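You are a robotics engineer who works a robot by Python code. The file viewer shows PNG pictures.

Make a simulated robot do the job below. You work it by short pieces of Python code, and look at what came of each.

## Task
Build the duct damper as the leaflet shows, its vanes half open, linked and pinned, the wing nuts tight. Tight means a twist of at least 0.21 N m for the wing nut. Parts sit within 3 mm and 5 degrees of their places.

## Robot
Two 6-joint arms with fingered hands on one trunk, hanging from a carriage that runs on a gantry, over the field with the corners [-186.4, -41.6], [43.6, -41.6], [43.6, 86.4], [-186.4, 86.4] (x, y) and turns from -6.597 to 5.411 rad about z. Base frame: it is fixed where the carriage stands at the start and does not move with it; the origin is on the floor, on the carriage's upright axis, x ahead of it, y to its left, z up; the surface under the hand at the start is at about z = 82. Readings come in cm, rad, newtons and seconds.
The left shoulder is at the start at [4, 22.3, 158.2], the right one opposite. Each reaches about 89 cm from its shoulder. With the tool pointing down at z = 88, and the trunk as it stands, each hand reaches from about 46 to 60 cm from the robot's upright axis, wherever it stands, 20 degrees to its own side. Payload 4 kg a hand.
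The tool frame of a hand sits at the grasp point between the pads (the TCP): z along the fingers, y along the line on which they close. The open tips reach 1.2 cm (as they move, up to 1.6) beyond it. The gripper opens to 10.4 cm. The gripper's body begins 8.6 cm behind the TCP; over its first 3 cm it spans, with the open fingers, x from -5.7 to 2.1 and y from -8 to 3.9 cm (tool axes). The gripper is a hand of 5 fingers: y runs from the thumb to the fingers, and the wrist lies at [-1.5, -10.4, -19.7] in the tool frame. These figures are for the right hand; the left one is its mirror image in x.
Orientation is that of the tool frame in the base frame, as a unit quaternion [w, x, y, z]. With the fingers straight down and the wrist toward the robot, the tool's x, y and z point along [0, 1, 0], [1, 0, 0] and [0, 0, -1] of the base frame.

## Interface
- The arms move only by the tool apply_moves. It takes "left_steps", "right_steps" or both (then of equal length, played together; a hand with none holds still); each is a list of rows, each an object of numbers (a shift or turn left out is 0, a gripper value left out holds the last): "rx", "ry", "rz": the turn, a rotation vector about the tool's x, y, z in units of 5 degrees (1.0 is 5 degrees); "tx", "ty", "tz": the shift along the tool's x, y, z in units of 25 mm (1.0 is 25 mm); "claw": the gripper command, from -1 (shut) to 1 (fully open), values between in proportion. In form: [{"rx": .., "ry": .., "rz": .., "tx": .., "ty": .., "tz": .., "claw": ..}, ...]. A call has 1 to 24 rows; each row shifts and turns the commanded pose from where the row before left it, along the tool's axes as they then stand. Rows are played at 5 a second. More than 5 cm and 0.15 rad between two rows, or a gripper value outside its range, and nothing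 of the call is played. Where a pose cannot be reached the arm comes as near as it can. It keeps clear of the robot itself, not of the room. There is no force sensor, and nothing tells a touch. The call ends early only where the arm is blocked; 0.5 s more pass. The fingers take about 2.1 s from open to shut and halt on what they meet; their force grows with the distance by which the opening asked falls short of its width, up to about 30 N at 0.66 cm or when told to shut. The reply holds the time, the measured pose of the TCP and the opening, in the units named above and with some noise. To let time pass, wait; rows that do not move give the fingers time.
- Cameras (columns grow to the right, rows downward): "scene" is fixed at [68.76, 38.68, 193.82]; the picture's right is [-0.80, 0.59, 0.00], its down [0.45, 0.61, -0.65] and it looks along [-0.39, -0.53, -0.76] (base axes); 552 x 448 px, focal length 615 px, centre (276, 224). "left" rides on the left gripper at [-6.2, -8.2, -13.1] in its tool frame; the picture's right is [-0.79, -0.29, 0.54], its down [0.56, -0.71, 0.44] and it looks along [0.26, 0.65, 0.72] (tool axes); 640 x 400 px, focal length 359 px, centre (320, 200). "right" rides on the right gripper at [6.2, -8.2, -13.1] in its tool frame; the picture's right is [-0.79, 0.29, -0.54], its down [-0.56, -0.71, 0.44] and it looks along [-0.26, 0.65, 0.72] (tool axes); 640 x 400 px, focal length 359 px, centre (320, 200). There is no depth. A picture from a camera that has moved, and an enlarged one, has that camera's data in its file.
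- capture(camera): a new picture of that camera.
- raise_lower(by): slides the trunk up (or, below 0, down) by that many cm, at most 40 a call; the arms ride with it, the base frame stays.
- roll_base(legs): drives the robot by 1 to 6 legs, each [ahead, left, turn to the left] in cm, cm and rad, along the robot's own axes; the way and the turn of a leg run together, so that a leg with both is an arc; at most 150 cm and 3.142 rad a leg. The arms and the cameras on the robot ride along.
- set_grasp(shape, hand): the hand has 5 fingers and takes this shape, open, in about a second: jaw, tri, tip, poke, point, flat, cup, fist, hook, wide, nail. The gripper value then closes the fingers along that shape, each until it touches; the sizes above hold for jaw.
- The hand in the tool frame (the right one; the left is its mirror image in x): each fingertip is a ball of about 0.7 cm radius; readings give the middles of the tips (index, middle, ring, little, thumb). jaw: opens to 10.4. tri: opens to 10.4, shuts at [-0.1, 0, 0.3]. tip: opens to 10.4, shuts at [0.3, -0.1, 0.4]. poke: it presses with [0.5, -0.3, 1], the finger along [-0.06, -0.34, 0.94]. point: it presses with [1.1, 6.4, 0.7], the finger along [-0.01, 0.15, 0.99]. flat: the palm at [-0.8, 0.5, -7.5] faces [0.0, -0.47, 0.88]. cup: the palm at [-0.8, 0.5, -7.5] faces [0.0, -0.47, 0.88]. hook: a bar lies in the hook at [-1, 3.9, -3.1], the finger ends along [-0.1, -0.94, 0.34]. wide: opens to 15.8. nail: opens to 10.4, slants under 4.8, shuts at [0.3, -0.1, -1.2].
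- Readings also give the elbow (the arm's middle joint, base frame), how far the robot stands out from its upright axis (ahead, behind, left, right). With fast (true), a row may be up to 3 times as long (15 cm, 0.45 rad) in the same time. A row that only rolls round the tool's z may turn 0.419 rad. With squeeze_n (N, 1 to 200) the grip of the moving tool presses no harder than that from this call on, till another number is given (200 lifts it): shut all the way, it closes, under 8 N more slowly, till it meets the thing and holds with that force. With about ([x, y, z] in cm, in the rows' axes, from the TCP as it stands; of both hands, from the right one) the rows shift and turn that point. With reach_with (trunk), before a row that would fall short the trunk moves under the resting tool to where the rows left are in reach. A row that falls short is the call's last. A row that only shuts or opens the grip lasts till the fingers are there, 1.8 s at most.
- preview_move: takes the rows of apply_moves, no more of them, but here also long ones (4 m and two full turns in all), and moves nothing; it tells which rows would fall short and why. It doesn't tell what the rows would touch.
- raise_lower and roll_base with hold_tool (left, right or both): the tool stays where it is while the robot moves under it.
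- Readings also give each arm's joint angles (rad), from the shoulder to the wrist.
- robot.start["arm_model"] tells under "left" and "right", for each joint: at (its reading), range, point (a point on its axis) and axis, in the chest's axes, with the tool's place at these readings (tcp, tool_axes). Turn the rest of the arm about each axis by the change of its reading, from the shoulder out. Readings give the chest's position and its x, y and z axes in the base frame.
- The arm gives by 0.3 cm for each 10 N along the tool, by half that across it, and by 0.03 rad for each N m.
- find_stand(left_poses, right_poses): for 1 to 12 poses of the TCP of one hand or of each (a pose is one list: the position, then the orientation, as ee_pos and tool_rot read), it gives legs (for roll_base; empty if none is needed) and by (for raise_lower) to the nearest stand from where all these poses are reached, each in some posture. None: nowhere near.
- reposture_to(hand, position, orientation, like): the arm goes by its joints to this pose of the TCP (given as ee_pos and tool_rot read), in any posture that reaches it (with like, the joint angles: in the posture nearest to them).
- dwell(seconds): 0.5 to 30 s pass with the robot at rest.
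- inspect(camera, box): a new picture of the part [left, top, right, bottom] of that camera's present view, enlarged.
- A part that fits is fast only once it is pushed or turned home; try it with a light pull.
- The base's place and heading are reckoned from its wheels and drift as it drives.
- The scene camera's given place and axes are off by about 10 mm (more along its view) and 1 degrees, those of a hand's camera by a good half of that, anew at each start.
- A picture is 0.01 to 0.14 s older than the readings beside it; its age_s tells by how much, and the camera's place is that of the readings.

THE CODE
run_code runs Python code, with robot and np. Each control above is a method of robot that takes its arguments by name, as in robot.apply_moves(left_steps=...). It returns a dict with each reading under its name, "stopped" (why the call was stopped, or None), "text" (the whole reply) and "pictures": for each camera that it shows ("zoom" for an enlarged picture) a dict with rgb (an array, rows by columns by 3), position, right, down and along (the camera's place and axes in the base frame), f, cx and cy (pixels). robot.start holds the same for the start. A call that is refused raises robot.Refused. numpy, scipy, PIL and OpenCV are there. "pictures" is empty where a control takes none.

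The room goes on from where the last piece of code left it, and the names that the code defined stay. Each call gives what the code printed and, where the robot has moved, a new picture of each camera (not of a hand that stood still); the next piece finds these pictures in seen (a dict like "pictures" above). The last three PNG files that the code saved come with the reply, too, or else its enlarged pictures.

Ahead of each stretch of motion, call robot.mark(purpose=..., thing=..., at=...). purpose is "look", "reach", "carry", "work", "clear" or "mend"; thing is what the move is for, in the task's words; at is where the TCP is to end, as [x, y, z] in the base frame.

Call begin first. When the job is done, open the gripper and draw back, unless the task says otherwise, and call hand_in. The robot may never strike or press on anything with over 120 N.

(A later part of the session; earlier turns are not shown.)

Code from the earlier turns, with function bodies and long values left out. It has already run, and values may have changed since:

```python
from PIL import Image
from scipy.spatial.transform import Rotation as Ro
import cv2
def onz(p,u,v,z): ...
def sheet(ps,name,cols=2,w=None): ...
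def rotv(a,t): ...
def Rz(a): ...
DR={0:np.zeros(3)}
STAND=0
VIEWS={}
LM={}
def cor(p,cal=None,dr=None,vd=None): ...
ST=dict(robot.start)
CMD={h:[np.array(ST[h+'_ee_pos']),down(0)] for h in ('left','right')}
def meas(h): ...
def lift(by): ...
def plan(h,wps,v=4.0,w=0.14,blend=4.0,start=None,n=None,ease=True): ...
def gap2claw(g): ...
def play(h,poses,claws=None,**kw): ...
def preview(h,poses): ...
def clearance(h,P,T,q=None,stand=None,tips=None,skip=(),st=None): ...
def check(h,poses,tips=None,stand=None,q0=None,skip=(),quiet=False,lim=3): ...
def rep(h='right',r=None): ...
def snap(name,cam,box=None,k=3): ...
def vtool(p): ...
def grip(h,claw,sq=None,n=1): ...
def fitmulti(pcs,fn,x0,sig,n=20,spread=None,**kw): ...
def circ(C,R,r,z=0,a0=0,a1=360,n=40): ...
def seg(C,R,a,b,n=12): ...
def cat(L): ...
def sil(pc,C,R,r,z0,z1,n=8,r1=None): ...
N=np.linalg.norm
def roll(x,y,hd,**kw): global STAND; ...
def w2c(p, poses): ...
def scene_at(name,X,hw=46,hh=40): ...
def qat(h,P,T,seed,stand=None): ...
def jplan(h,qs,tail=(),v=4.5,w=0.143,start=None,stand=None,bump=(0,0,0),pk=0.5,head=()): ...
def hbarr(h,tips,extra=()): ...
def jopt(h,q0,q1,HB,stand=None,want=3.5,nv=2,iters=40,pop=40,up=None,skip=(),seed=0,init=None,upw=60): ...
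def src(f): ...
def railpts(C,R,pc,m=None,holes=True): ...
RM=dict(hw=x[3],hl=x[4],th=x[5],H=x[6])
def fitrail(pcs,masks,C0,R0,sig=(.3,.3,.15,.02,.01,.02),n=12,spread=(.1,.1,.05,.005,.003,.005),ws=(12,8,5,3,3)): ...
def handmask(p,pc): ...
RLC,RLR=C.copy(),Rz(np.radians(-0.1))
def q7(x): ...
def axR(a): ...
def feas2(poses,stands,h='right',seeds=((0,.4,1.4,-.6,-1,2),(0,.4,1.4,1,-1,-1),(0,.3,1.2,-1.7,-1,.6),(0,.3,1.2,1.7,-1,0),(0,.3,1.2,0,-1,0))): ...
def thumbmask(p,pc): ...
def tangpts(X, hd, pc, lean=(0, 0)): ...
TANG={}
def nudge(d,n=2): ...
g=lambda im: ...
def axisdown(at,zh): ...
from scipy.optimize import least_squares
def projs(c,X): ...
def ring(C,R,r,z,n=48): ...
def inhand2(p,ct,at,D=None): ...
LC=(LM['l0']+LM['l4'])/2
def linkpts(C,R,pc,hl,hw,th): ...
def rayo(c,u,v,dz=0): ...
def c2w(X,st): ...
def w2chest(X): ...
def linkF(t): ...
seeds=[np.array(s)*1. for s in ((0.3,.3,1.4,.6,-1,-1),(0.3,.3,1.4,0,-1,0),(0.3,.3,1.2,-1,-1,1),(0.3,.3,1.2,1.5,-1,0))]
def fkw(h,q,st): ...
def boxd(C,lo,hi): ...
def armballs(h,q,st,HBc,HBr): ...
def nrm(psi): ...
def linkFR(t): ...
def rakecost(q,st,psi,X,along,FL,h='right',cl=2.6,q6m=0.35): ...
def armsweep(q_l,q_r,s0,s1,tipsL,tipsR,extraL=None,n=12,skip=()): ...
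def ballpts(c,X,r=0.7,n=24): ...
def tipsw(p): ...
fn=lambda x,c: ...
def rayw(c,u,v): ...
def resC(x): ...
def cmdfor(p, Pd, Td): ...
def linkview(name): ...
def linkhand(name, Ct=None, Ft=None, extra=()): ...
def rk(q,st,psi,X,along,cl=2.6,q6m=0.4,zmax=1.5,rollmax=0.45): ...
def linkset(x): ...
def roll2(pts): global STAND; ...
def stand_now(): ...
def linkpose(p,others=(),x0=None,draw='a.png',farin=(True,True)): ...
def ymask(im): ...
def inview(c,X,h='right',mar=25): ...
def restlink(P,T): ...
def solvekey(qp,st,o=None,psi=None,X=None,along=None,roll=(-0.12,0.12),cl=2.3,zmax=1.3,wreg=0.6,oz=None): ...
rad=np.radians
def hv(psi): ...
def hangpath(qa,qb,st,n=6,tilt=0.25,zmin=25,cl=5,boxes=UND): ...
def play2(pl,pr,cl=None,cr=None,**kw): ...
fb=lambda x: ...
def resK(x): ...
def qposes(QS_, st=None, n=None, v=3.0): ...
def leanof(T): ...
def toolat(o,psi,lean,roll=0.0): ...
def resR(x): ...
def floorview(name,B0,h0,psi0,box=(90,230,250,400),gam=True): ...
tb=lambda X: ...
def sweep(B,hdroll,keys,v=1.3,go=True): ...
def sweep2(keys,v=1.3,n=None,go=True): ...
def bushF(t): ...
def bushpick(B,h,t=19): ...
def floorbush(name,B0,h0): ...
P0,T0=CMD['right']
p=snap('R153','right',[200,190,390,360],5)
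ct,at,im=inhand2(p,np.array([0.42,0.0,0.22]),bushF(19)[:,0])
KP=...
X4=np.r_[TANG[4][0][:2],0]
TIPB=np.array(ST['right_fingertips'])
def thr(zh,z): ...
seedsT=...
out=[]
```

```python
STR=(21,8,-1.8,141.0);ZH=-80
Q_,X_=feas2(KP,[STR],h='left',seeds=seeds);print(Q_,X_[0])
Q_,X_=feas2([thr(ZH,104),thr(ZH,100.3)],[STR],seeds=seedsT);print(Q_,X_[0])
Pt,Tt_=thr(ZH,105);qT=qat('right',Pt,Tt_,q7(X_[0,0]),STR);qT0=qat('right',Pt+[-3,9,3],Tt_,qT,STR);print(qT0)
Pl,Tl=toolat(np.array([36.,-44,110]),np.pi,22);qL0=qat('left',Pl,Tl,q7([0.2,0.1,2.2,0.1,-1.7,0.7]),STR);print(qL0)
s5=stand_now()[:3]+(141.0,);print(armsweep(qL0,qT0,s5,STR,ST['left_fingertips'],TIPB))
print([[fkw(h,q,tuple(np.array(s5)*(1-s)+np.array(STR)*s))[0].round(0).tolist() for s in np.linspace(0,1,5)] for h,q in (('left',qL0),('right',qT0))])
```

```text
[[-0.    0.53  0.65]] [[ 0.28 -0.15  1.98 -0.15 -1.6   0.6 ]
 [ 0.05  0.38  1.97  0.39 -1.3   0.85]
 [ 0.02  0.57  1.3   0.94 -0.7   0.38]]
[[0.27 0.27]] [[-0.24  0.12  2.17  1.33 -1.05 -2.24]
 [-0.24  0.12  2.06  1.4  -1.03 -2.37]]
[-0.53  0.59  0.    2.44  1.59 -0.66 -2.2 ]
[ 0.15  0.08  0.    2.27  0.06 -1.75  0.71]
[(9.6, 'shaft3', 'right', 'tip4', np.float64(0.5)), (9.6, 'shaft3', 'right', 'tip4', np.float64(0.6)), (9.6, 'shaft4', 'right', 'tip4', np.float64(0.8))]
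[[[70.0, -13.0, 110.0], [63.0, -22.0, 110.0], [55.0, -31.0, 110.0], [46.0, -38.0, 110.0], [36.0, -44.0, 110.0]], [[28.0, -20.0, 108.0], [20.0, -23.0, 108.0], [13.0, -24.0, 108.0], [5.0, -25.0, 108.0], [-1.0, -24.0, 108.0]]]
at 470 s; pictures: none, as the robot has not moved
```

```python
robot.mark(purpose='carry',thing='brass bush and link, back up to the table',at=[-1.0,-24.0,108.0])
lift(40);lift(141.0-stand_now()[3]);print(stand_now(),ST['left_finger_gap'],ST['right_finger_gap'])
p=snap('R154','right',[200,190,390,360],5);ct2,at2,im=inhand2(p,ct,at)
pL=snap('L154','left',[200,150,480,400],4);LX=linkpose(pL,x0=[105,0,0,0.2,0,-.25],farin=(True,),draw='b.png');Image.fromarray(im).save('a.png')
qr=np.array(ST['right_joint angles']);ql=np.array(ST['left_joint angles'])
Q=jopt('right',qr,qT0,hbarr('right',TIPB),want=5);pr=jplan('right',Q);check('right',pr,lim=6);print(preview('right',pr)[:60])
pl=jplan('left',[ql,qL0],n=None) if 0 else jplan('left',[ql,qL0],v=1.5);check('left',pl);print(preview('left',pl)[:60],np.array([a for a,b in pl]).round(0).tolist())
```

```text
(26.0, 18.93, -1.1483482003843464, 141.05) 0.72 1.73
res 0.28 centre [ 0.36 -0.2   0.21] axis [0.907, -0.242, 0.344] tip [ 1.69 -0.56  0.72]
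cost 11 t,roll,yaw [105.77   1.02   4.45] slip [ 0.44 -0.07 -0.31] dir [-0.03  0.1  -0.99] pinch [ 67.01  -3.92 103.95] tip [66.32 -1.72 81.87]
jopt cost 22.9 min slack 1.6 path [[-13.0, 8.0, 62.0], [-9.0, 6.0, 64.0], [-5.0, 4.0, 68.0], [-1.0, 0.0, 73.0], [5.0, -5.0, 78.0], [13.0, -10.0, 86.0], [23.0, -17.0, 97.0]]
rows 17 ikerr 0.01 maxdq 0.25 qend [-0.53  0.59  0.    2.44  1.59 -0.66 -2.2 ] min|q6| 0.66 margin 0.08(j4) []
every row is in reach
right fingertips at the last pose, as 
rows 9 ikerr 0.00 maxdq 0.03 qend [ 0.15  0.08  0.    2.27  0.06 -1.75  0.71] min|q6| 1.75 margin 0.17(j4) []
every row is in reach
left fingertips at the last pose, as n [[68.0, -5.0, 105.0], [68.0, -6.0, 106.0], [69.0, -7.0, 106.0], [69.0, -8.0, 107.0], [69.0, -10.0, 108.0], [69.0, -11.0, 108.0], [70.0, -12.0, 109.0], [70.0, -13.0, 110.0], [70.0, -13.0, 110.0]]
at 478 s; pictures: scene, right, left, b.png, a.png
```

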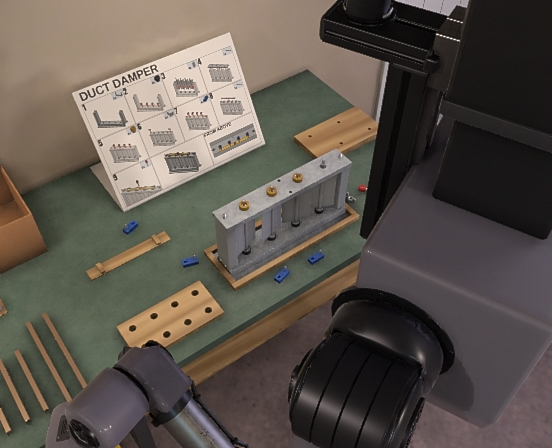

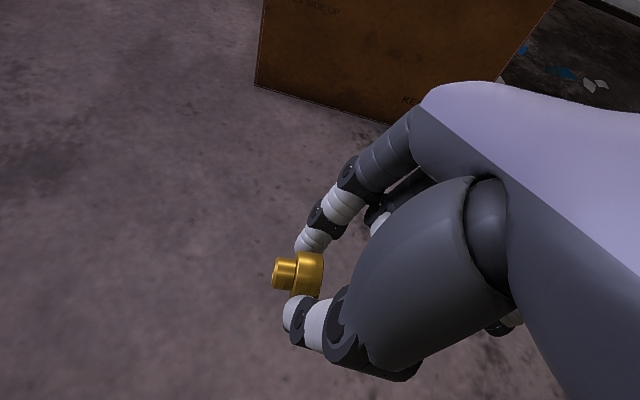

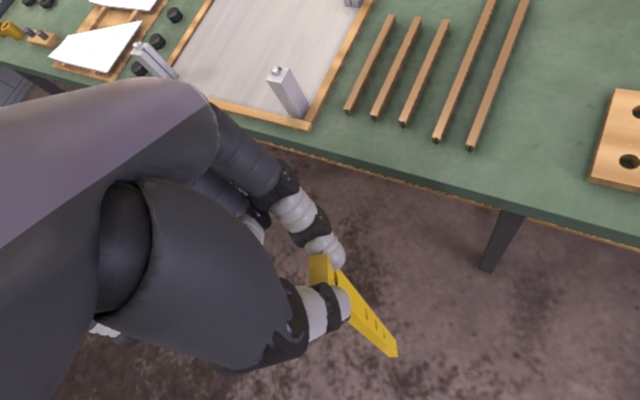

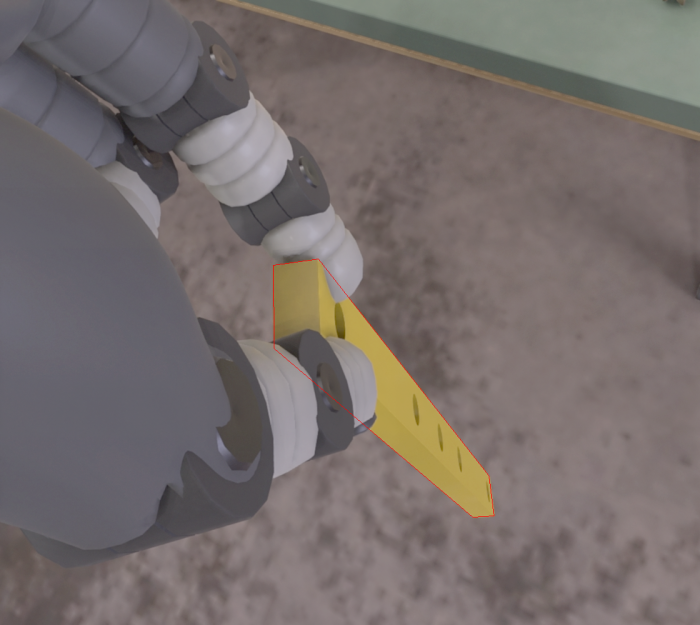

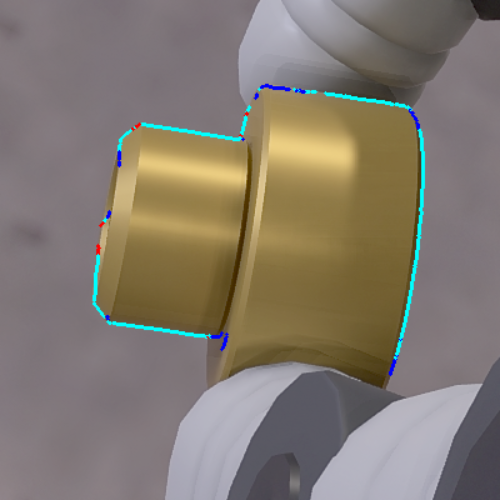

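```python
robot.mark(purpose='carry',thing='link, back to its rest',at=[54.6,-49.4,83.7])
play2(pl,pr);roll(*STR[:3]);print(ST['left_finger_gap'],ST['right_finger_gap'],ST['left_fingertips'])
pL=snap('L155','left',[200,150,640,400],4);LX=linkpose(pL,x0=[108,0,3,0.4,0,-.3],farin=(True,),draw='a.png')
sv=snap('S155','scene',[40,150,260,330],4);Image.fromarray(g(sv['rgb'])).save('b.png');print(ST['clock'])
```

```text
stand 12 [ 21.07   7.98  -1.79 141.08] [21.08, 8.03, -1.794]
0.72 1.66 [[-0.51, 1.04, 0.46], [1.02, -0.19, -5.87], [2.68, -0.44, -6.49], [4.26, -0.72, -7.11], [0.0, -1.18, 0.28]]
cost 68581 t,roll,yaw [124.53 123.29   6.79] slip [-1.19  0.98  0.06] dir [ 0.13 -0.05 -0.99] pinch [ 34.94 -42.45 111.44] tip [ 37.84 -43.62  89.46]
484.4
at 484 s; pictures: scene, right, left, a.png, b.png
```

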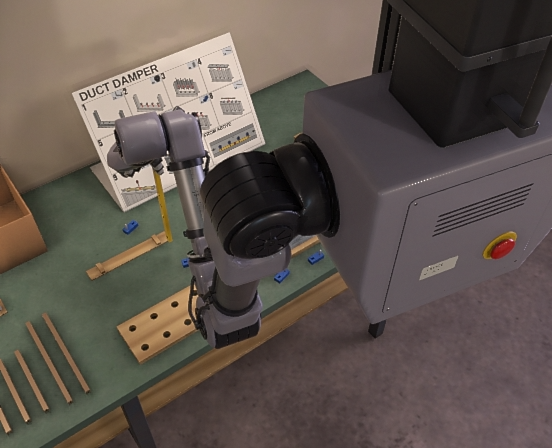

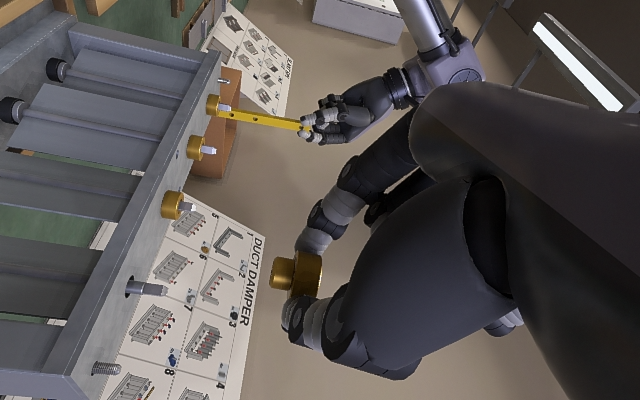

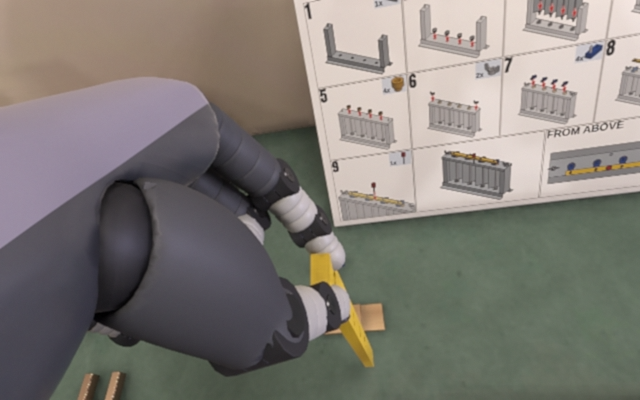

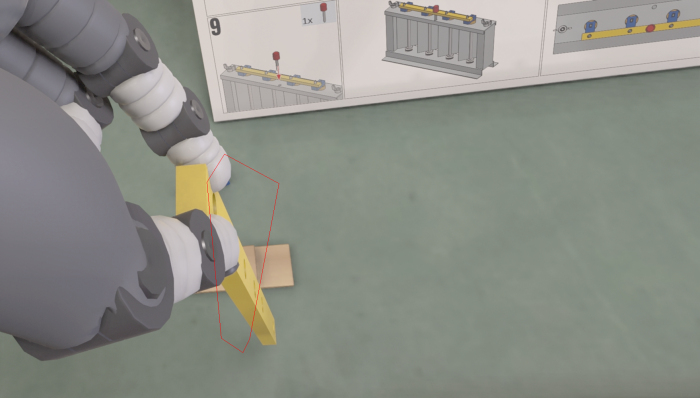

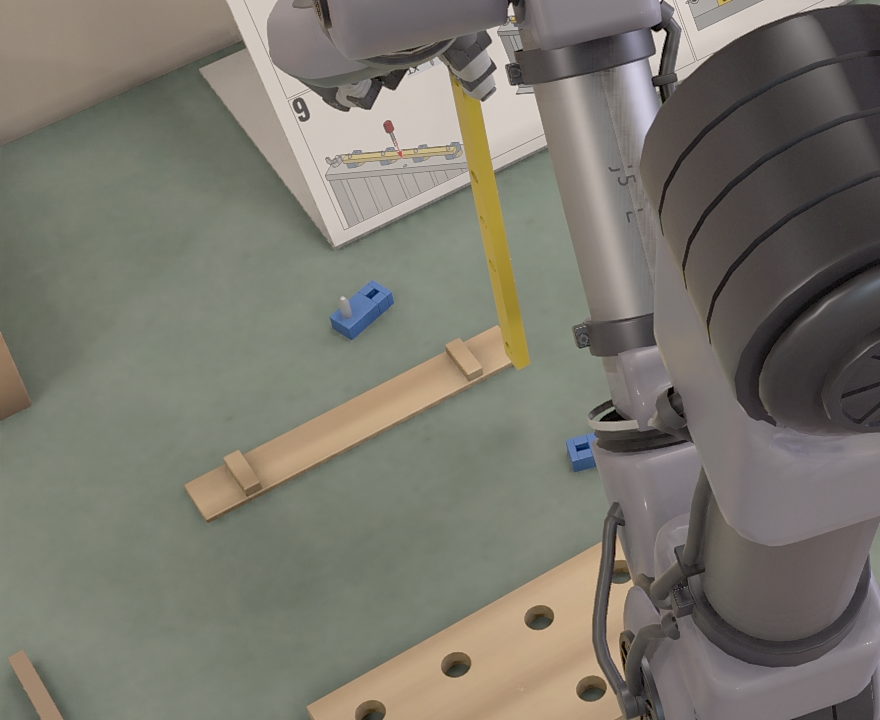

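```python
p=snap('R156','right',[0,0,330,400],3);pc=cor(p)
C,R,q,x,sd=fitrail([pc],[handmask(p,pc)],RLC,RLR,sig=(.8,.8,.15,.002,.002,.012),n=40,spread=(.4,.4,.05,0,0,.004),ws=(20,12,8,5,3));print(q,x[:3],np.degrees(x[3:]),sd[:3])
im=g(pc['rgb']).copy()
for u,v in projs(pc,railpts(C,R,pc)[0]): cv2.circle(im,(int(round(u)),int(round(v))),1,(255,0,0),-1)
Image.fromarray(im).save('b.png');railfit=(C,R,x)
pL=snap('L156','left',[270,215,420,400],4);sv=snap('S156','scene',[140,160,190,255],6);LX=linkpose(pL,[sv],x0=[110,0,2,0.4,0,-.3],farin=(True,True),draw='a.png')
```

```text
0.6134020618556701 [-0.5   0.43  0.05] [ 0.    0.15 -0.14] [0.03 0.04 0.01]
cost 47 t,roll,yaw [111.38   1.62   1.95] slip [ 0.84  0.11 -0.42] dir [-0.01 -0.04 -1.  ] pinch [ 36.28 -43.27 109.56] tip [ 35.98 -44.16  87.38]
at 484 s; pictures: b.png, a.png
```

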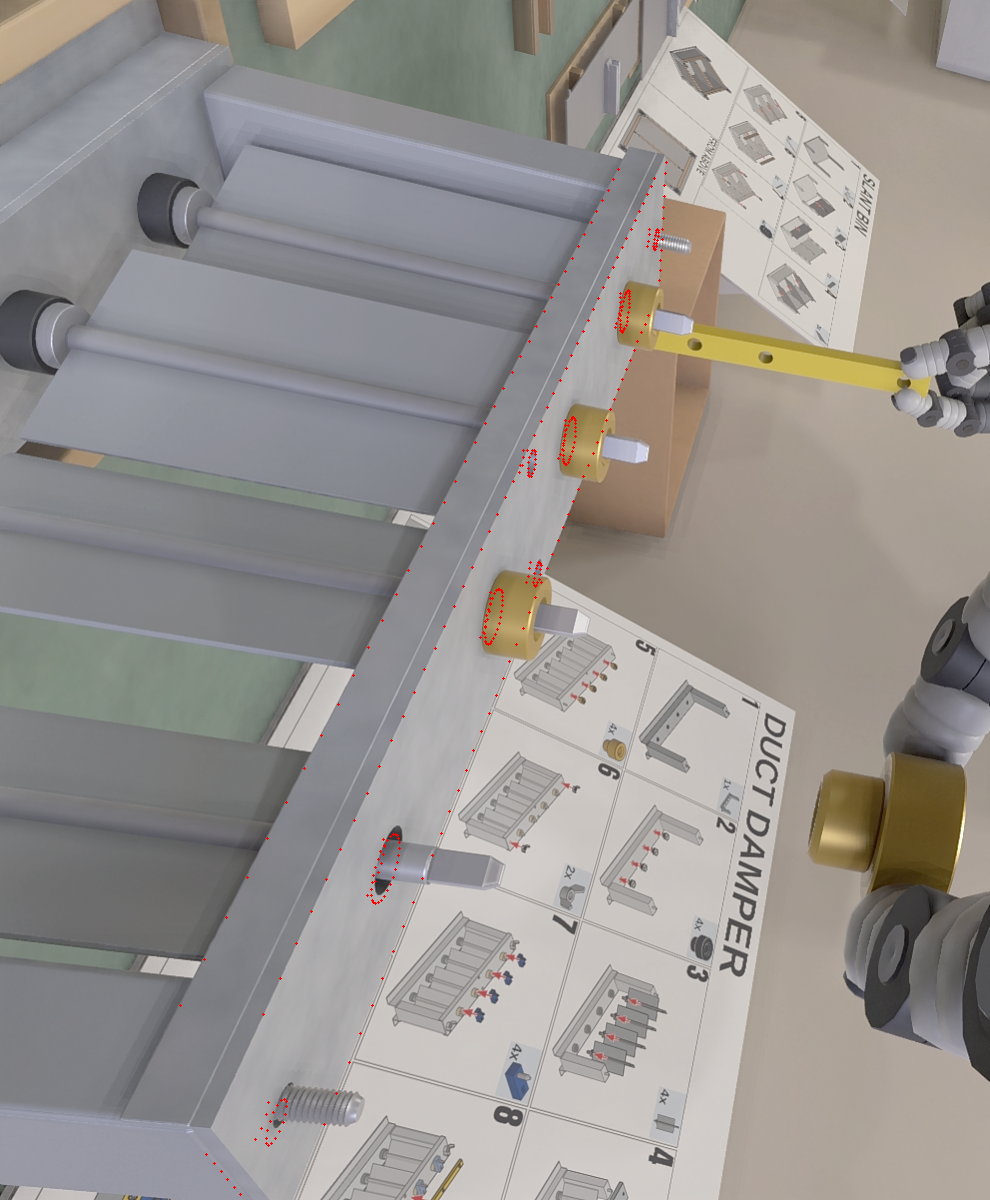

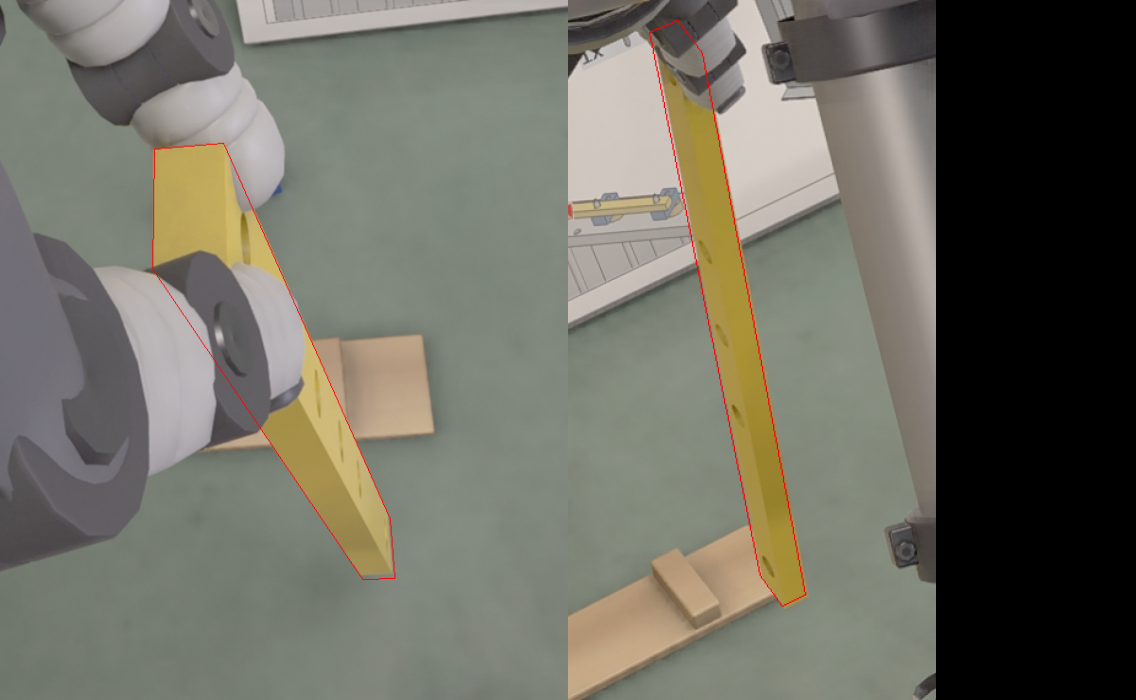

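```python
DR[STAND][:2]+=[0.38,-0.4];LX=linkpose(pL,[sv],x0=[110,0,2,0.4,0,-.3],farin=(True,True),draw='a.png')
YL=-49.44;wp=[]
for x_,y_,z_,ln in ((30,-48.3,107.2,33),(27.8,YL,105.3,36),(28.2,YL,104.95,36),(31.8,YL,104.5,36),(35.8,YL,104.0,36),(39.8,YL,102.8,35),(44.8,YL,100.0,34),(49.3,YL,95.6,33),(52.4,YL,90.5,32),(54.0,YL,86.0,32)):
    wp.append(toolat(np.array([x_,y_,z_]),rad(180-1.5),ln))
cw=w2c(pL,wp);ps1=plan('left',cw[:2],v=2.6,blend=2);ps2=plan('left',cw[2:],v=2.6,blend=1.5,start=ps1[-1]);check('left',ps1+ps2,skip=('link',));print(preview('left',ps1+ps2)[:300]);print(len(ps1),len(ps2),qat('left',*ps1[-1],np.array(ST['left_joint angles'])))
```

```text
cost 256 t,roll,yaw [111.19  -0.31   0.64] slip [ 0.1  -0.24 -0.24] dir [-0.02 -0.02 -1.  ] pinch [ 36.49 -43.28 110.29] tip [ 36.13 -43.66  88.1 ]
rows 21 ikerr 0.00 maxdq 0.10 qend [ 0.02  0.57  0.    1.36  0.88 -0.76  0.44] min|q6| 0.76 margin 0.28(j4) [(2.8, 'table', 'tip0', 20)]
every row is in reach
left fingertips at the last pose, as now bent (base frame): [[53.5, -50.7, 85.9], [57.9, -49.0, 90.5], [59.5, -48.3, 90.2], [61.1, -47.6, 89.9], [53.5, -48.5, 85.9]]
6 15 [ 0.21 -0.04  0.    1.96  0.16 -1.45  0.75]
at 484 s; pictures: scene, a.png
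```

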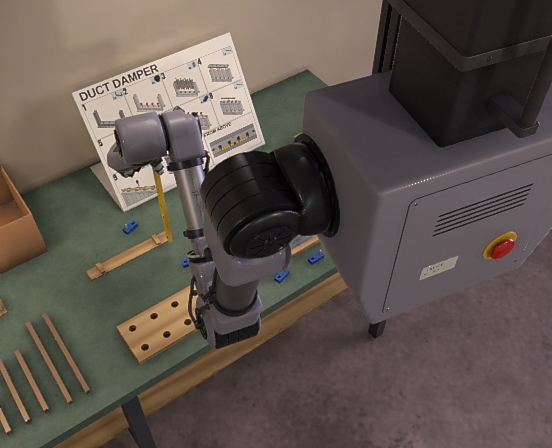

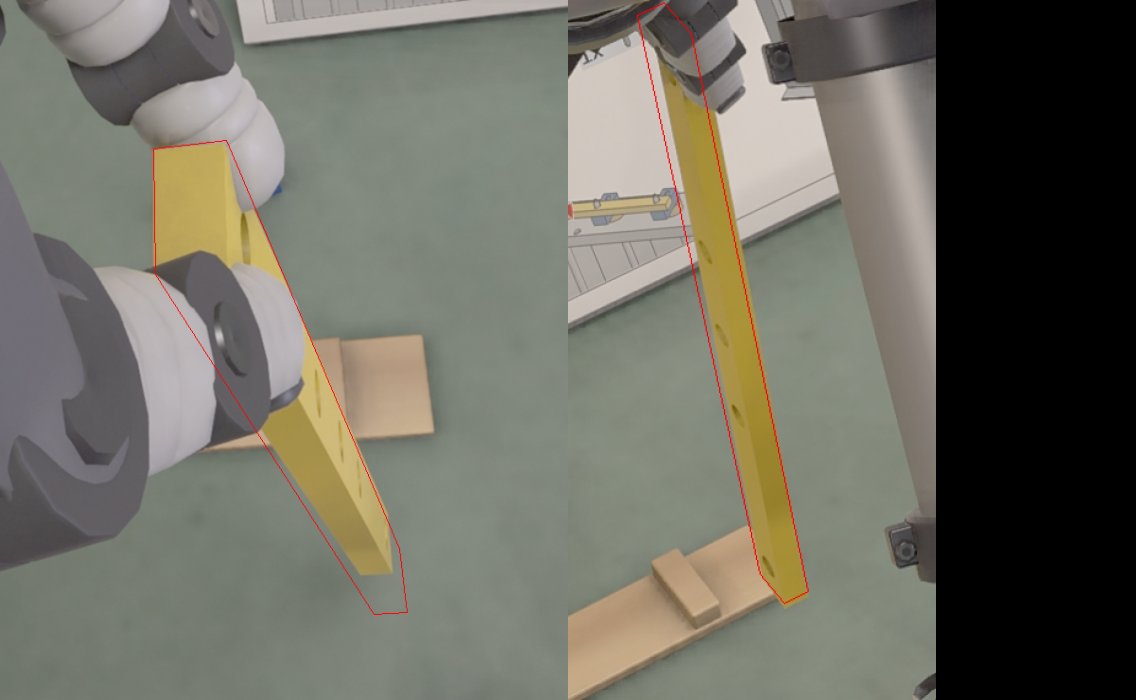

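```python
DR[STAND][:2]-=[0.38,-0.4];pc=cor(p)
def pnp(pc,obs,sig=(1,1,.2,.003,.003,.015),px=1.5,c0=None):
    X=np.array([o[0] for o in obs],float);U=np.array([o[1:] for o in obs],float);c0=X.mean(0) if c0 is None else c0
    f=lambda x:np.r_[(projs(pc,(X-c0)@Ro.from_rotvec(x[3:]).as_matrix().T+c0+x[:3])-U).ravel()/px,x/np.array(sig)]
    r_=least_squares(f,np.zeros(6),loss='soft_l1');print('off',r_.x[:3],'rot',np.degrees(r_.x[3:]),'at',c0,'res',r_.fun[:-6].round(1).tolist());return r_.x,c0
x,c0=pnp(pc,[(LM['sL'],362,1108),(LM['sR'],690,245),(np.r_[LM['u1'][:2],101.24],693,325),(np.r_[LM['u2'][:2],101.24],649,453),(np.r_[LM['u3'][:2],101.24],588,625),(LM['u4'],388,859),(RLC+RLR@[-16.6,2.79,0],187,1128),(RLC+RLR@[16.6,2.79,0],664,157),(LM['u6'],530,463),(np.r_[LM['sL'][:2],98.94],281,1104)])
c=cor(VIEWS['L155']);print([onz(c,u*1760/700,v*1760/700,z_) for u,v,z_ in ((214,121,82.05),(289,245,82.4),(294,286,82.4))])
s_=cor(VIEWS['S155']);print([onz(s_,u,v,z_) for u,v,z_ in ((334,246,82.05),(499,325,82.4),(185,484,82.4),(207,518,82.4))])
```

```text
off [-0.14  0.2  -0.05] rot [-0.22  0.04 -0.07] at [ 10.57 -32.63  99.88] res [-4.2, 2.6, -0.3, 0.2, -0.3, 0.4, -0.8, 0.7, -0.3, 1.5, -0.2, -0.8, 13.2, -1.0, 1.2, -2.2, 1.2, -1.7, -0.0, 0.3]
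[array([ 39.31, -62.83,  82.05]), array([ 34.19, -51.16,  82.4 ]), array([ 34.2 , -48.19,  82.4 ])]
[array([ 39.01, -62.49,  82.05]), array([ 34.08, -50.83,  82.4 ]), array([ 54.02, -50.92,  82.4 ]), array([ 54.03, -48.05,  82.4 ])]
at 484 s; pictures: none, as the robot has not moved
```

```python
wp=[]
for x_,y_,z_,ln in ((30,-48.3,107.2,33),(27.8,YL,105.3,36),(28.2,YL,104.95,36),(31.8,YL,104.5,36),(35.8,YL,104.0,36),(39.8,YL,102.8,35),(44.8,YL,100.0,34),(49.3,YL,95.6,33),(52.4,YL,90.5,32),(54.0,YL,86.0,32)):
    wp.append(toolat(np.array([x_,y_+0.2,z_]),rad(180-1.5),ln))
cw=w2c(pL,wp);ps1=plan('left',cw[:2],v=2.4,blend=2);ps2=plan('left',cw[2:],v=2.6,blend=1.5,start=ps1[-1])
play('left',ps1+ps2[:9]);print(ST['left_finger_gap'],meas('left')[0])
pL=snap('L157','left',[270,215,560,400],3);sv=snap('S157','scene',[70,180,200,290],6);LX=linkpose(pL,[sv],x0=[85,0,2,0.3,0,-.3],farin=(True,True),draw='a.png')
```

```text
0.77 [ 47.91 -49.65  97.39]
cost 87 t,roll,yaw [74.87  2.07  2.26] slip [ 0.11 -0.24  0.08] dir [-0.75 -0.02 -0.66] pinch [ 47.27 -49.31  97.23] tip [ 30.62 -49.74  82.56]
at 488 s; pictures: scene, left, a.png
```

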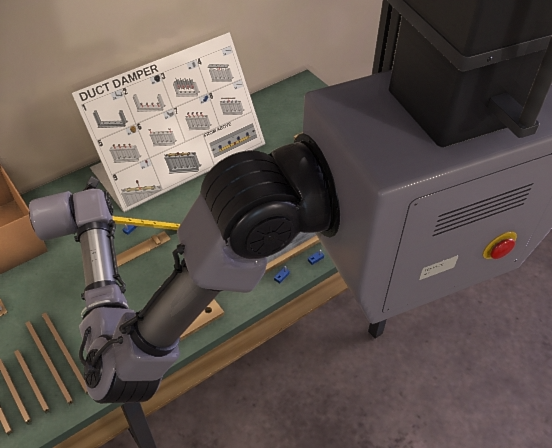

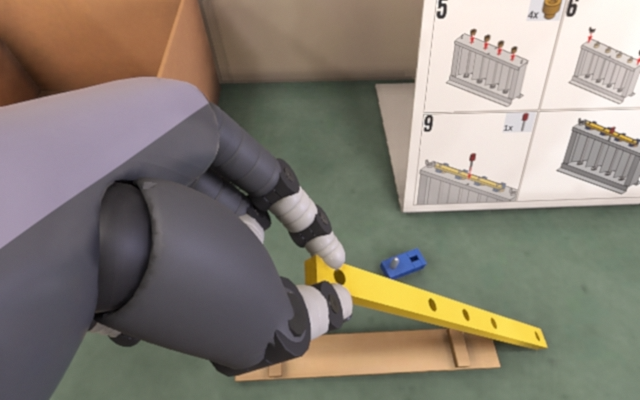

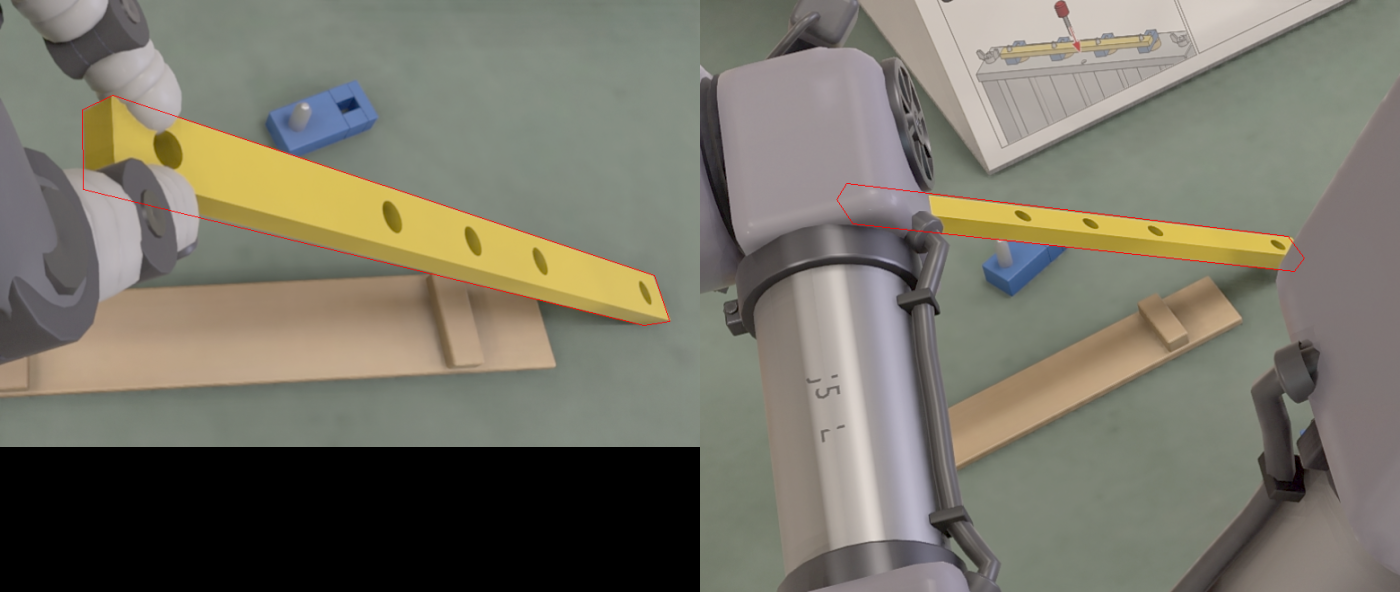

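```python
last=w2c(pL,[toolat(np.array([54.35,YL+0.1,84.3]),rad(180-1.0),32)])
ps3=plan('left',[ps2[10],ps2[12]]+last,v=2.4,blend=1.5);check('left',ps3,skip=('link',));play('left',ps3);print(ST['left_finger_gap'])
def linkfit2(name):
    p=snap(name,'left',[200,120,640,400],3);pc=cor(p);sv=snap(name+'s','scene',[70,215,185,290],6);sp=cor(sv)
    fn=lambda x,c:linkpts(LC+x[:3]+(x[5:8] if c is pc else 0),Rz(x[3])@rotv(np.array([0,1.,0]),x[4]),c,11.82,0.71,0.8)
    x,q,sd=fitmulti([pc,sp],fn,np.r_[0,0,0.1,0,-0.01,0,0,0],[1,1,.3,.1,.05,.3,.3,.1],n=60,spread=[.3,.3,.1,.02,.01,.15,.15,.05],gmin=0.01,masks=[thumbmask(p,pc),None],ws=(24,14,8,4,3));print('q %.2f'%q,x[:3],np.degrees(x[3:5]),x[5:])
    ims=[]
    for c in (pc,sp):
        im=g(c['rgb']).copy()
        for u,v in projs(c,fn(x,c)[0]): cv2.circle(im,(int(round(u)),int(round(v))),1,(255,0,0),-1)
        ims.append(cv2.resize(im,None,fx=750/im.shape[1],fy=750/im.shape[1]))
    sheet(ims,'a.png');return p,x
pL,x=linkfit2('L158')
```

```text
rows 8 ikerr 0.00 maxdq 0.08 qend [ 0.04  0.56  0.    1.28  0.92 -0.73  0.37] min|q6| 0.73 margin 0.77(j4) [(1.1, 'table', 'tip0', 7)]
0.77
q 0.68 [-0.58 -0.24  0.23] [-0.19 -1.73] [-0.06  0.27 -0.01]
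at 490 s; pictures: scene, left, a.png
```

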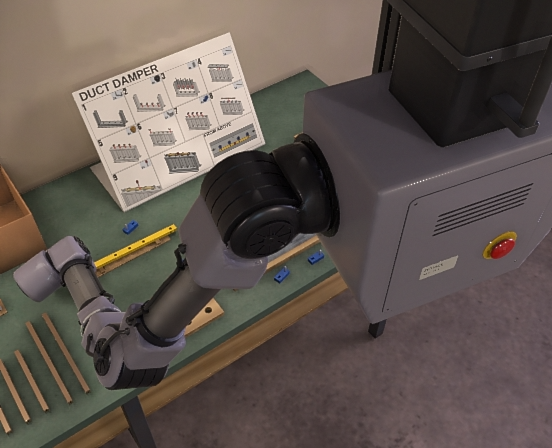

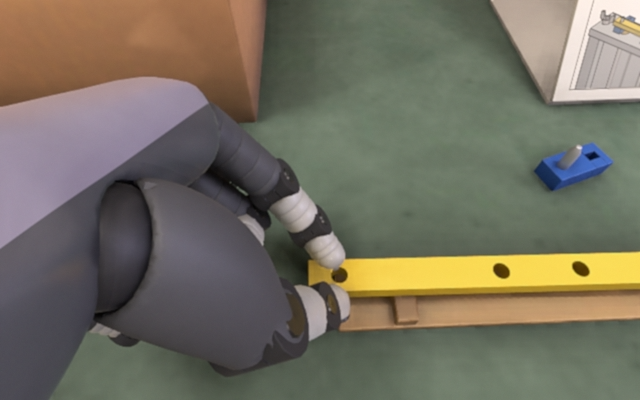

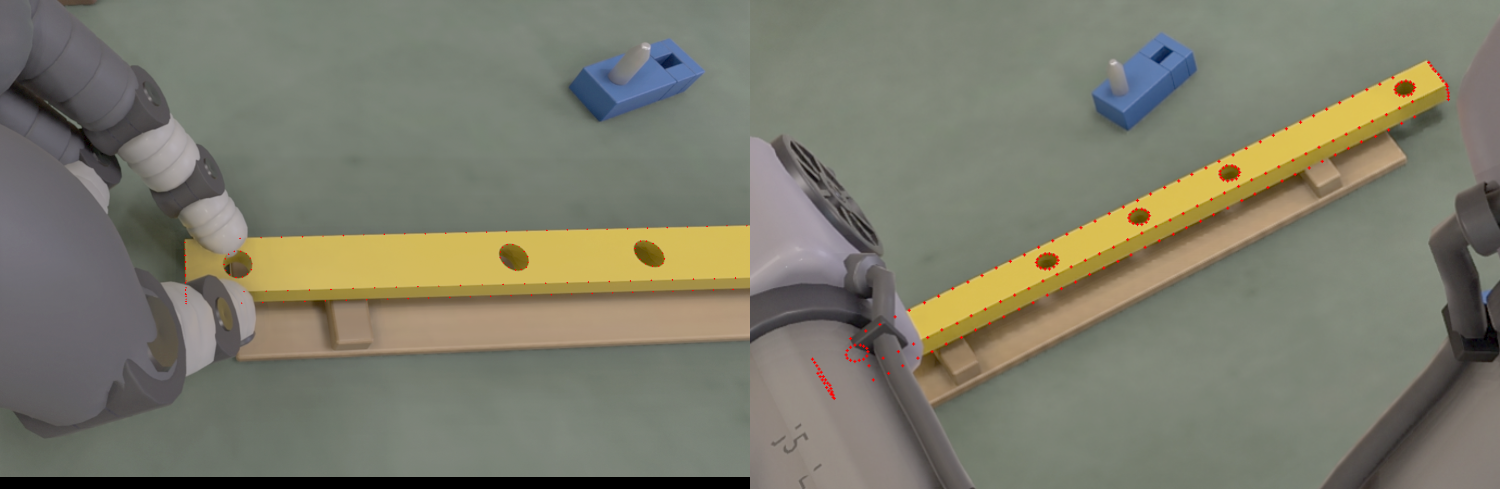

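```python
P0,T0=CMD['left'];play('left',plan('left',[(P0+[0.3,0.15,-0.55],T0)],n=2))
robot.mark(purpose='clear',thing='link',at=[56.0,-30.0,106.0]);grip('left',gap2claw(3.4));P0,T0=CMD['left']
qLp=np.array([-0.1,0.25,0,2.25,0.2,-1.7,0.5]);hd_=[(P0+[0.3,0,4],T0)];qa=check('left',plan('left',hd_),quiet=True)
pl=jplan('left',[qa,qLp],head=hd_);check('left',pl,skip=('link',));print(pl[-1][0]);play('left',pl)
sv=scene_at('S159',LC,62,40);sp=cor(sv);fn=lambda x,c:linkpts(LC+np.r_[x[:2],0],Rz(x[2]),c,11.82,0.71,0.8)
x,q,sd=fitmulti([sp],fn,[-.3,0,0],[.5,.5,.05],n=20,spread=[.2,.2,.01],gmin=0.008);print(q,x[:2],np.degrees(x[2]));LKP=(LC+np.r_[x[:2],0],x[2])
p=snap('R159','right',[200,190,390,360],5);ct2,at2,im=inhand2(p,ct,at);sheet([g(sv['rgb']),im],'a.png');print(ST['right_fingertips'])
```

```text
rows 8 ikerr 0.01 maxdq 0.18 qend [-0.1   0.25  0.    2.25  0.2  -1.7   0.5 ] min|q6| 0.75 margin 0.26(j4) [(2.9, 'table', 'tip0', 0)]
[ 42.24 -36.56 100.74]
0.8125 [-0.32 -0.2 ] -0.08545865284502299
res 1.56 centre [ 0.37 -0.21  0.3 ] axis [0.892, -0.169, 0.419] tip [ 1.67 -0.46  0.91]
[[0.72, 1.34, 0.58], [-1.09, -0.14, -5.9], [-2.59, -0.39, -6.64], [-4.34, -0.66, -6.95], [0.04, -1.76, 0.31]]
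at 495 s; pictures: scene, left, a.png
```

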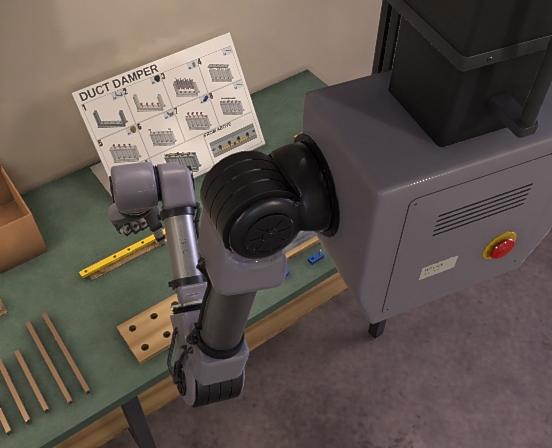

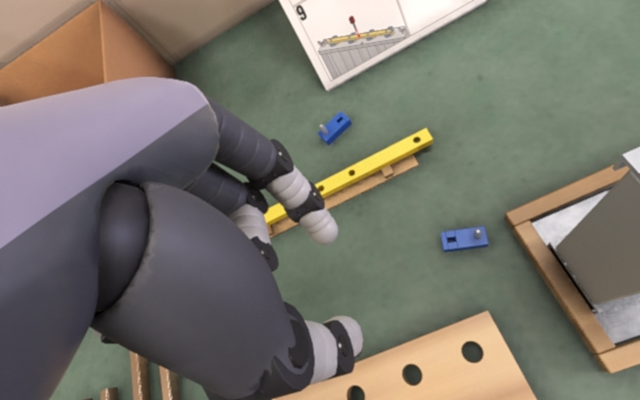

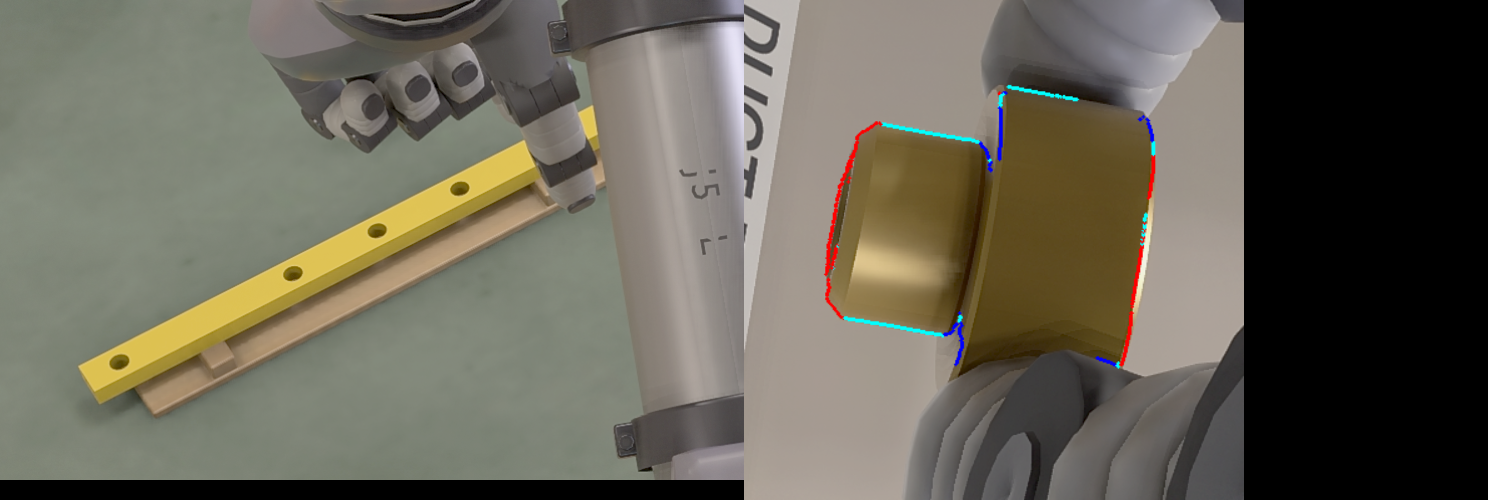

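```python
ct=np.array([0.36,-0.19,0.25]);at=np.array([0.908,-0.243,0.34]);at/=N(at);DR[STAND][:2]+=[0.14,-0.2]
robot.mark(purpose='carry',thing='brass bush',at=[1.7,-33.2,100.5])
Pt,Tt_=thr(ZH,101.24+1.0+1.46);ps=plan('right',w2c(p,[(Pt+[-0.6,2,2],Tt_),(Pt,Tt_)]),v=2.8);check('right',ps);play('right',ps);rep()
def sidefit4(name,off0=(0,0,0),tang=True):
    p=snap(name,'right',[100,20,380,400],4);pc=cor(p);P,Tt=vtool(p);I=np.eye(3)
    def fn(x,c):
        o=x[:3];L=[seg(RLC+o,RLR,[-RM['hl'],s*RM['hw'],0],[RM['hl'],s*RM['hw'],0],70) for s in (1,-1)]+[seg(RLC+o,RLR,[-RM['hl'],RM['hw'],-RM['H']],[RM['hl'],RM['hw'],-RM['H']],40)]
        L+=[circ(LM['u4']+o,I,0.72,0,n=24)]+sil(c,LM['sL']+o,I,0.28,-0.15,-1.1,14)+sil(c,LM['sR']+o,I,0.28,-0.15,-1.1,8)
        for k in (1,2,3): L+=sil(c,LM['u%d'%k]+o,I,1.09,0.1,1.0,14)
        if tang: L+=[tangpts(np.r_[LM['u4'][:2]+x[3:5],101.24]+o,rad(TANG[4][1]),c)]
        return cat(L)
    x,q,sd=fitmulti([pc],fn,np.r_[off0,0,0.05],[.3,.3,.15,.1,.1],n=30,spread=[.1,.1,.05,.05,.05],masks=[thumbmask(p,pc)],gmin=0.006,ws=(12,8,5,3,3))
    print('q %.2f'%q,x,sd);im=g(pc['rgb']).copy()
    for u,v in projs(pc,fn(x,pc)[0]): cv2.circle(im,(int(round(u)),int(round(v))),1,(0,255,255),-1)
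    for r_,z_ in ((0.68,1.0),(0.68,1.33),(0.57,1.46),(1.09,-0.5)):
        for u,v in projs(pc,ring(P+Tt@(ct+z_*at),Tt@axR(at),r_,0,24)): cv2.circle(im,(int(round(u)),int(round(v))),1,(255,0,0),-1)
    Image.fromarray(im[150:]).save('a.png');tip=P+Tt@(ct+1.46*at);print('tip rel hole',tip-LM['u4']-x[:3],'axis',(Tt@at).round(3).tolist());return p,x,tip
p,x,tip=sidefit4('R160')
```

```text
rows 6 ikerr 0.00 maxdq 0.13 qend [-0.24  0.13  0.    2.16  1.33 -1.06 -2.23] min|q6| 0.75 margin 0.10(j4) [(1.4, 'shaft4', 'tip4', 5)]
right t 496.3 P [  1.43 -33.03 104.18] dP [-0.31 -0.02  0.43] dR [-0.28 -0.17 -0.9 ] gap 1.38 q [-0.24  0.13  0.    2.17  1.32 -1.04 -2.22]
q 0.68 [ 0.05  0.03 -0.05 -0.04  0.06] [0.01 0.01 0.   0.04 0.06]
tip rel hole [-0.23  0.16  3.37] axis [0.001, 0.003, -1.0]
at 496 s; pictures: scene, right, a.png
```

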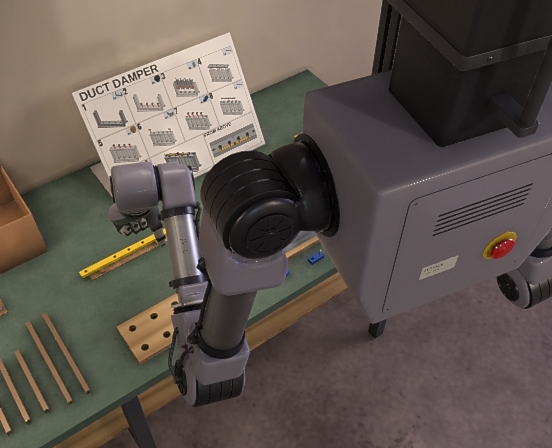

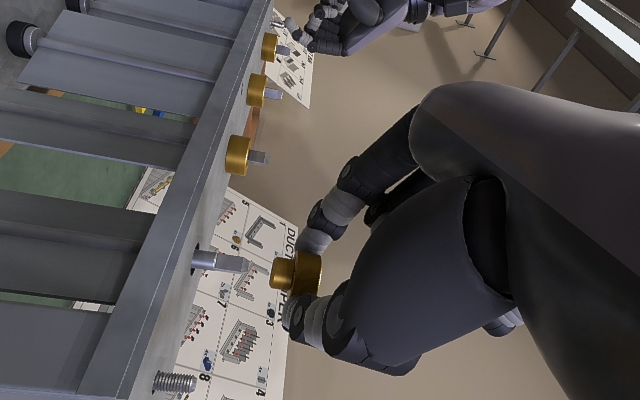

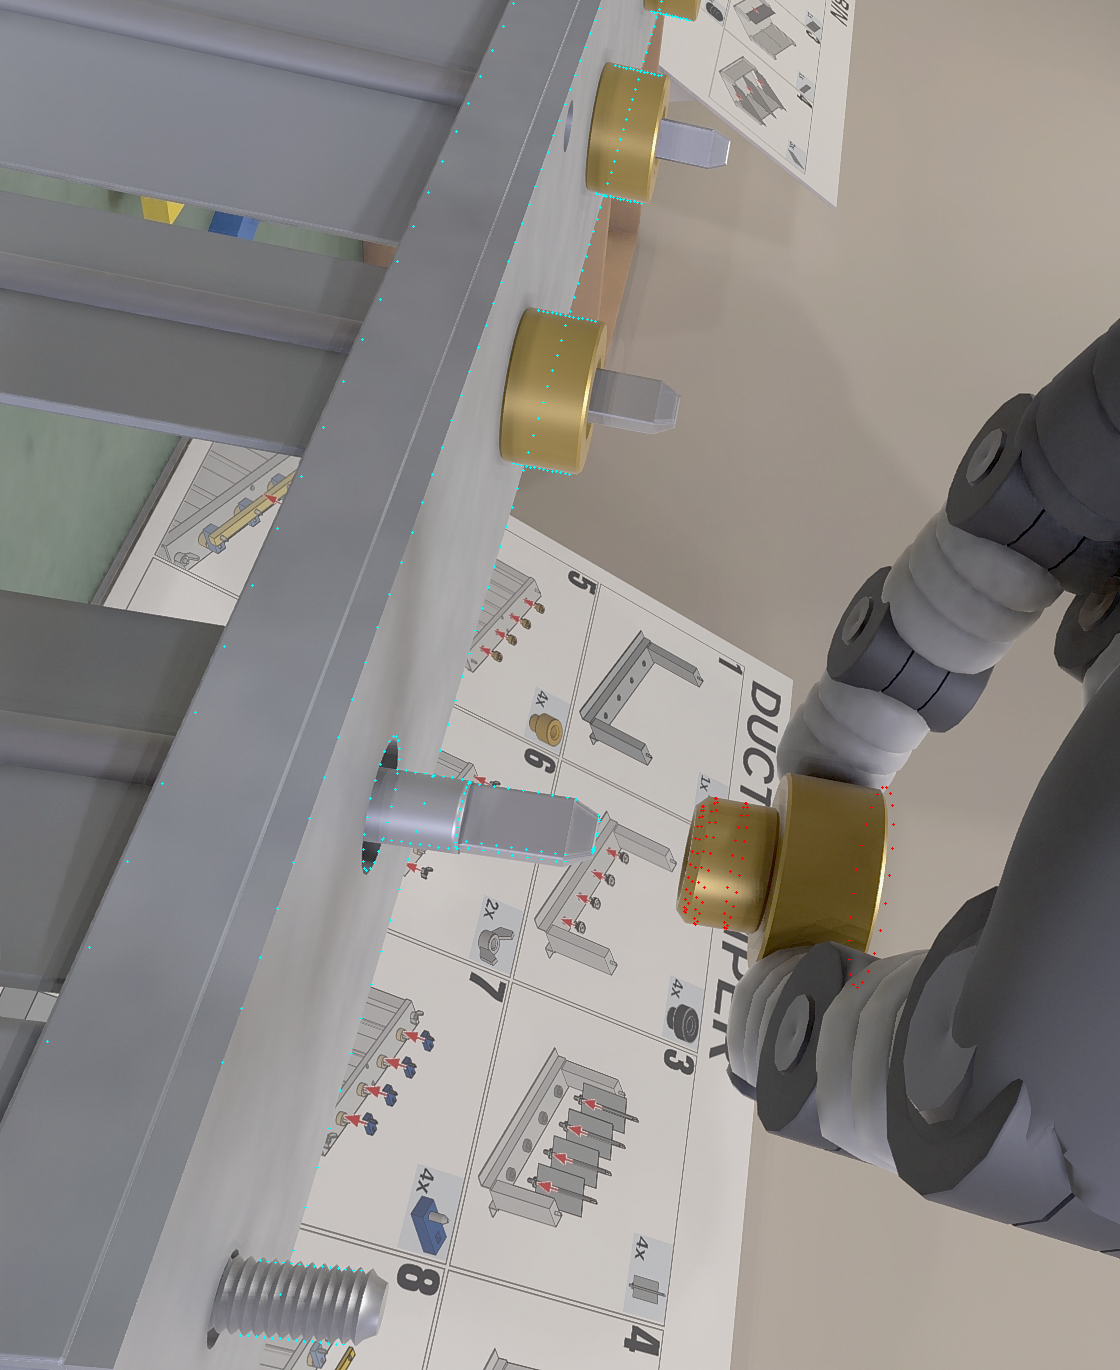

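```python
print(ST['right_fingertips'],ST['right_finger_gap']);nudge([0.19,-0.08,-0.87],2);rep();print(ST['right_fingertips']);p,x,tip=sidefit4('R161',off0=x[:3])
```

```text
[[0.72, 1.34, 0.58], [-1.09, -0.14, -5.9], [-2.59, -0.39, -6.64], [-4.34, -0.66, -6.95], [-0.08, -1.78, 0.28]] 1.38
right t 497.2 P [  1.61 -33.16 103.41] dP [-0.32 -0.07  0.53] dR [-0.34 -0.12 -0.97] gap 1.38 q [-0.24  0.12  0.    2.15  1.33 -1.04 -2.25]
[[0.72, 1.34, 0.58], [-1.09, -0.14, -5.9], [-2.59, -0.39, -6.64], [-4.34, -0.66, -6.95], [-0.08, -1.78, 0.28]]
q 0.62 [ 0.09 -0.03 -0.01 -0.02  0.03] [0.01 0.01 0.   0.04 0.07]
tip rel hole [-0.1   0.09  2.56] axis [0.0, 0.002, -1.0]
at 497 s; pictures: scene, right, a.png
```

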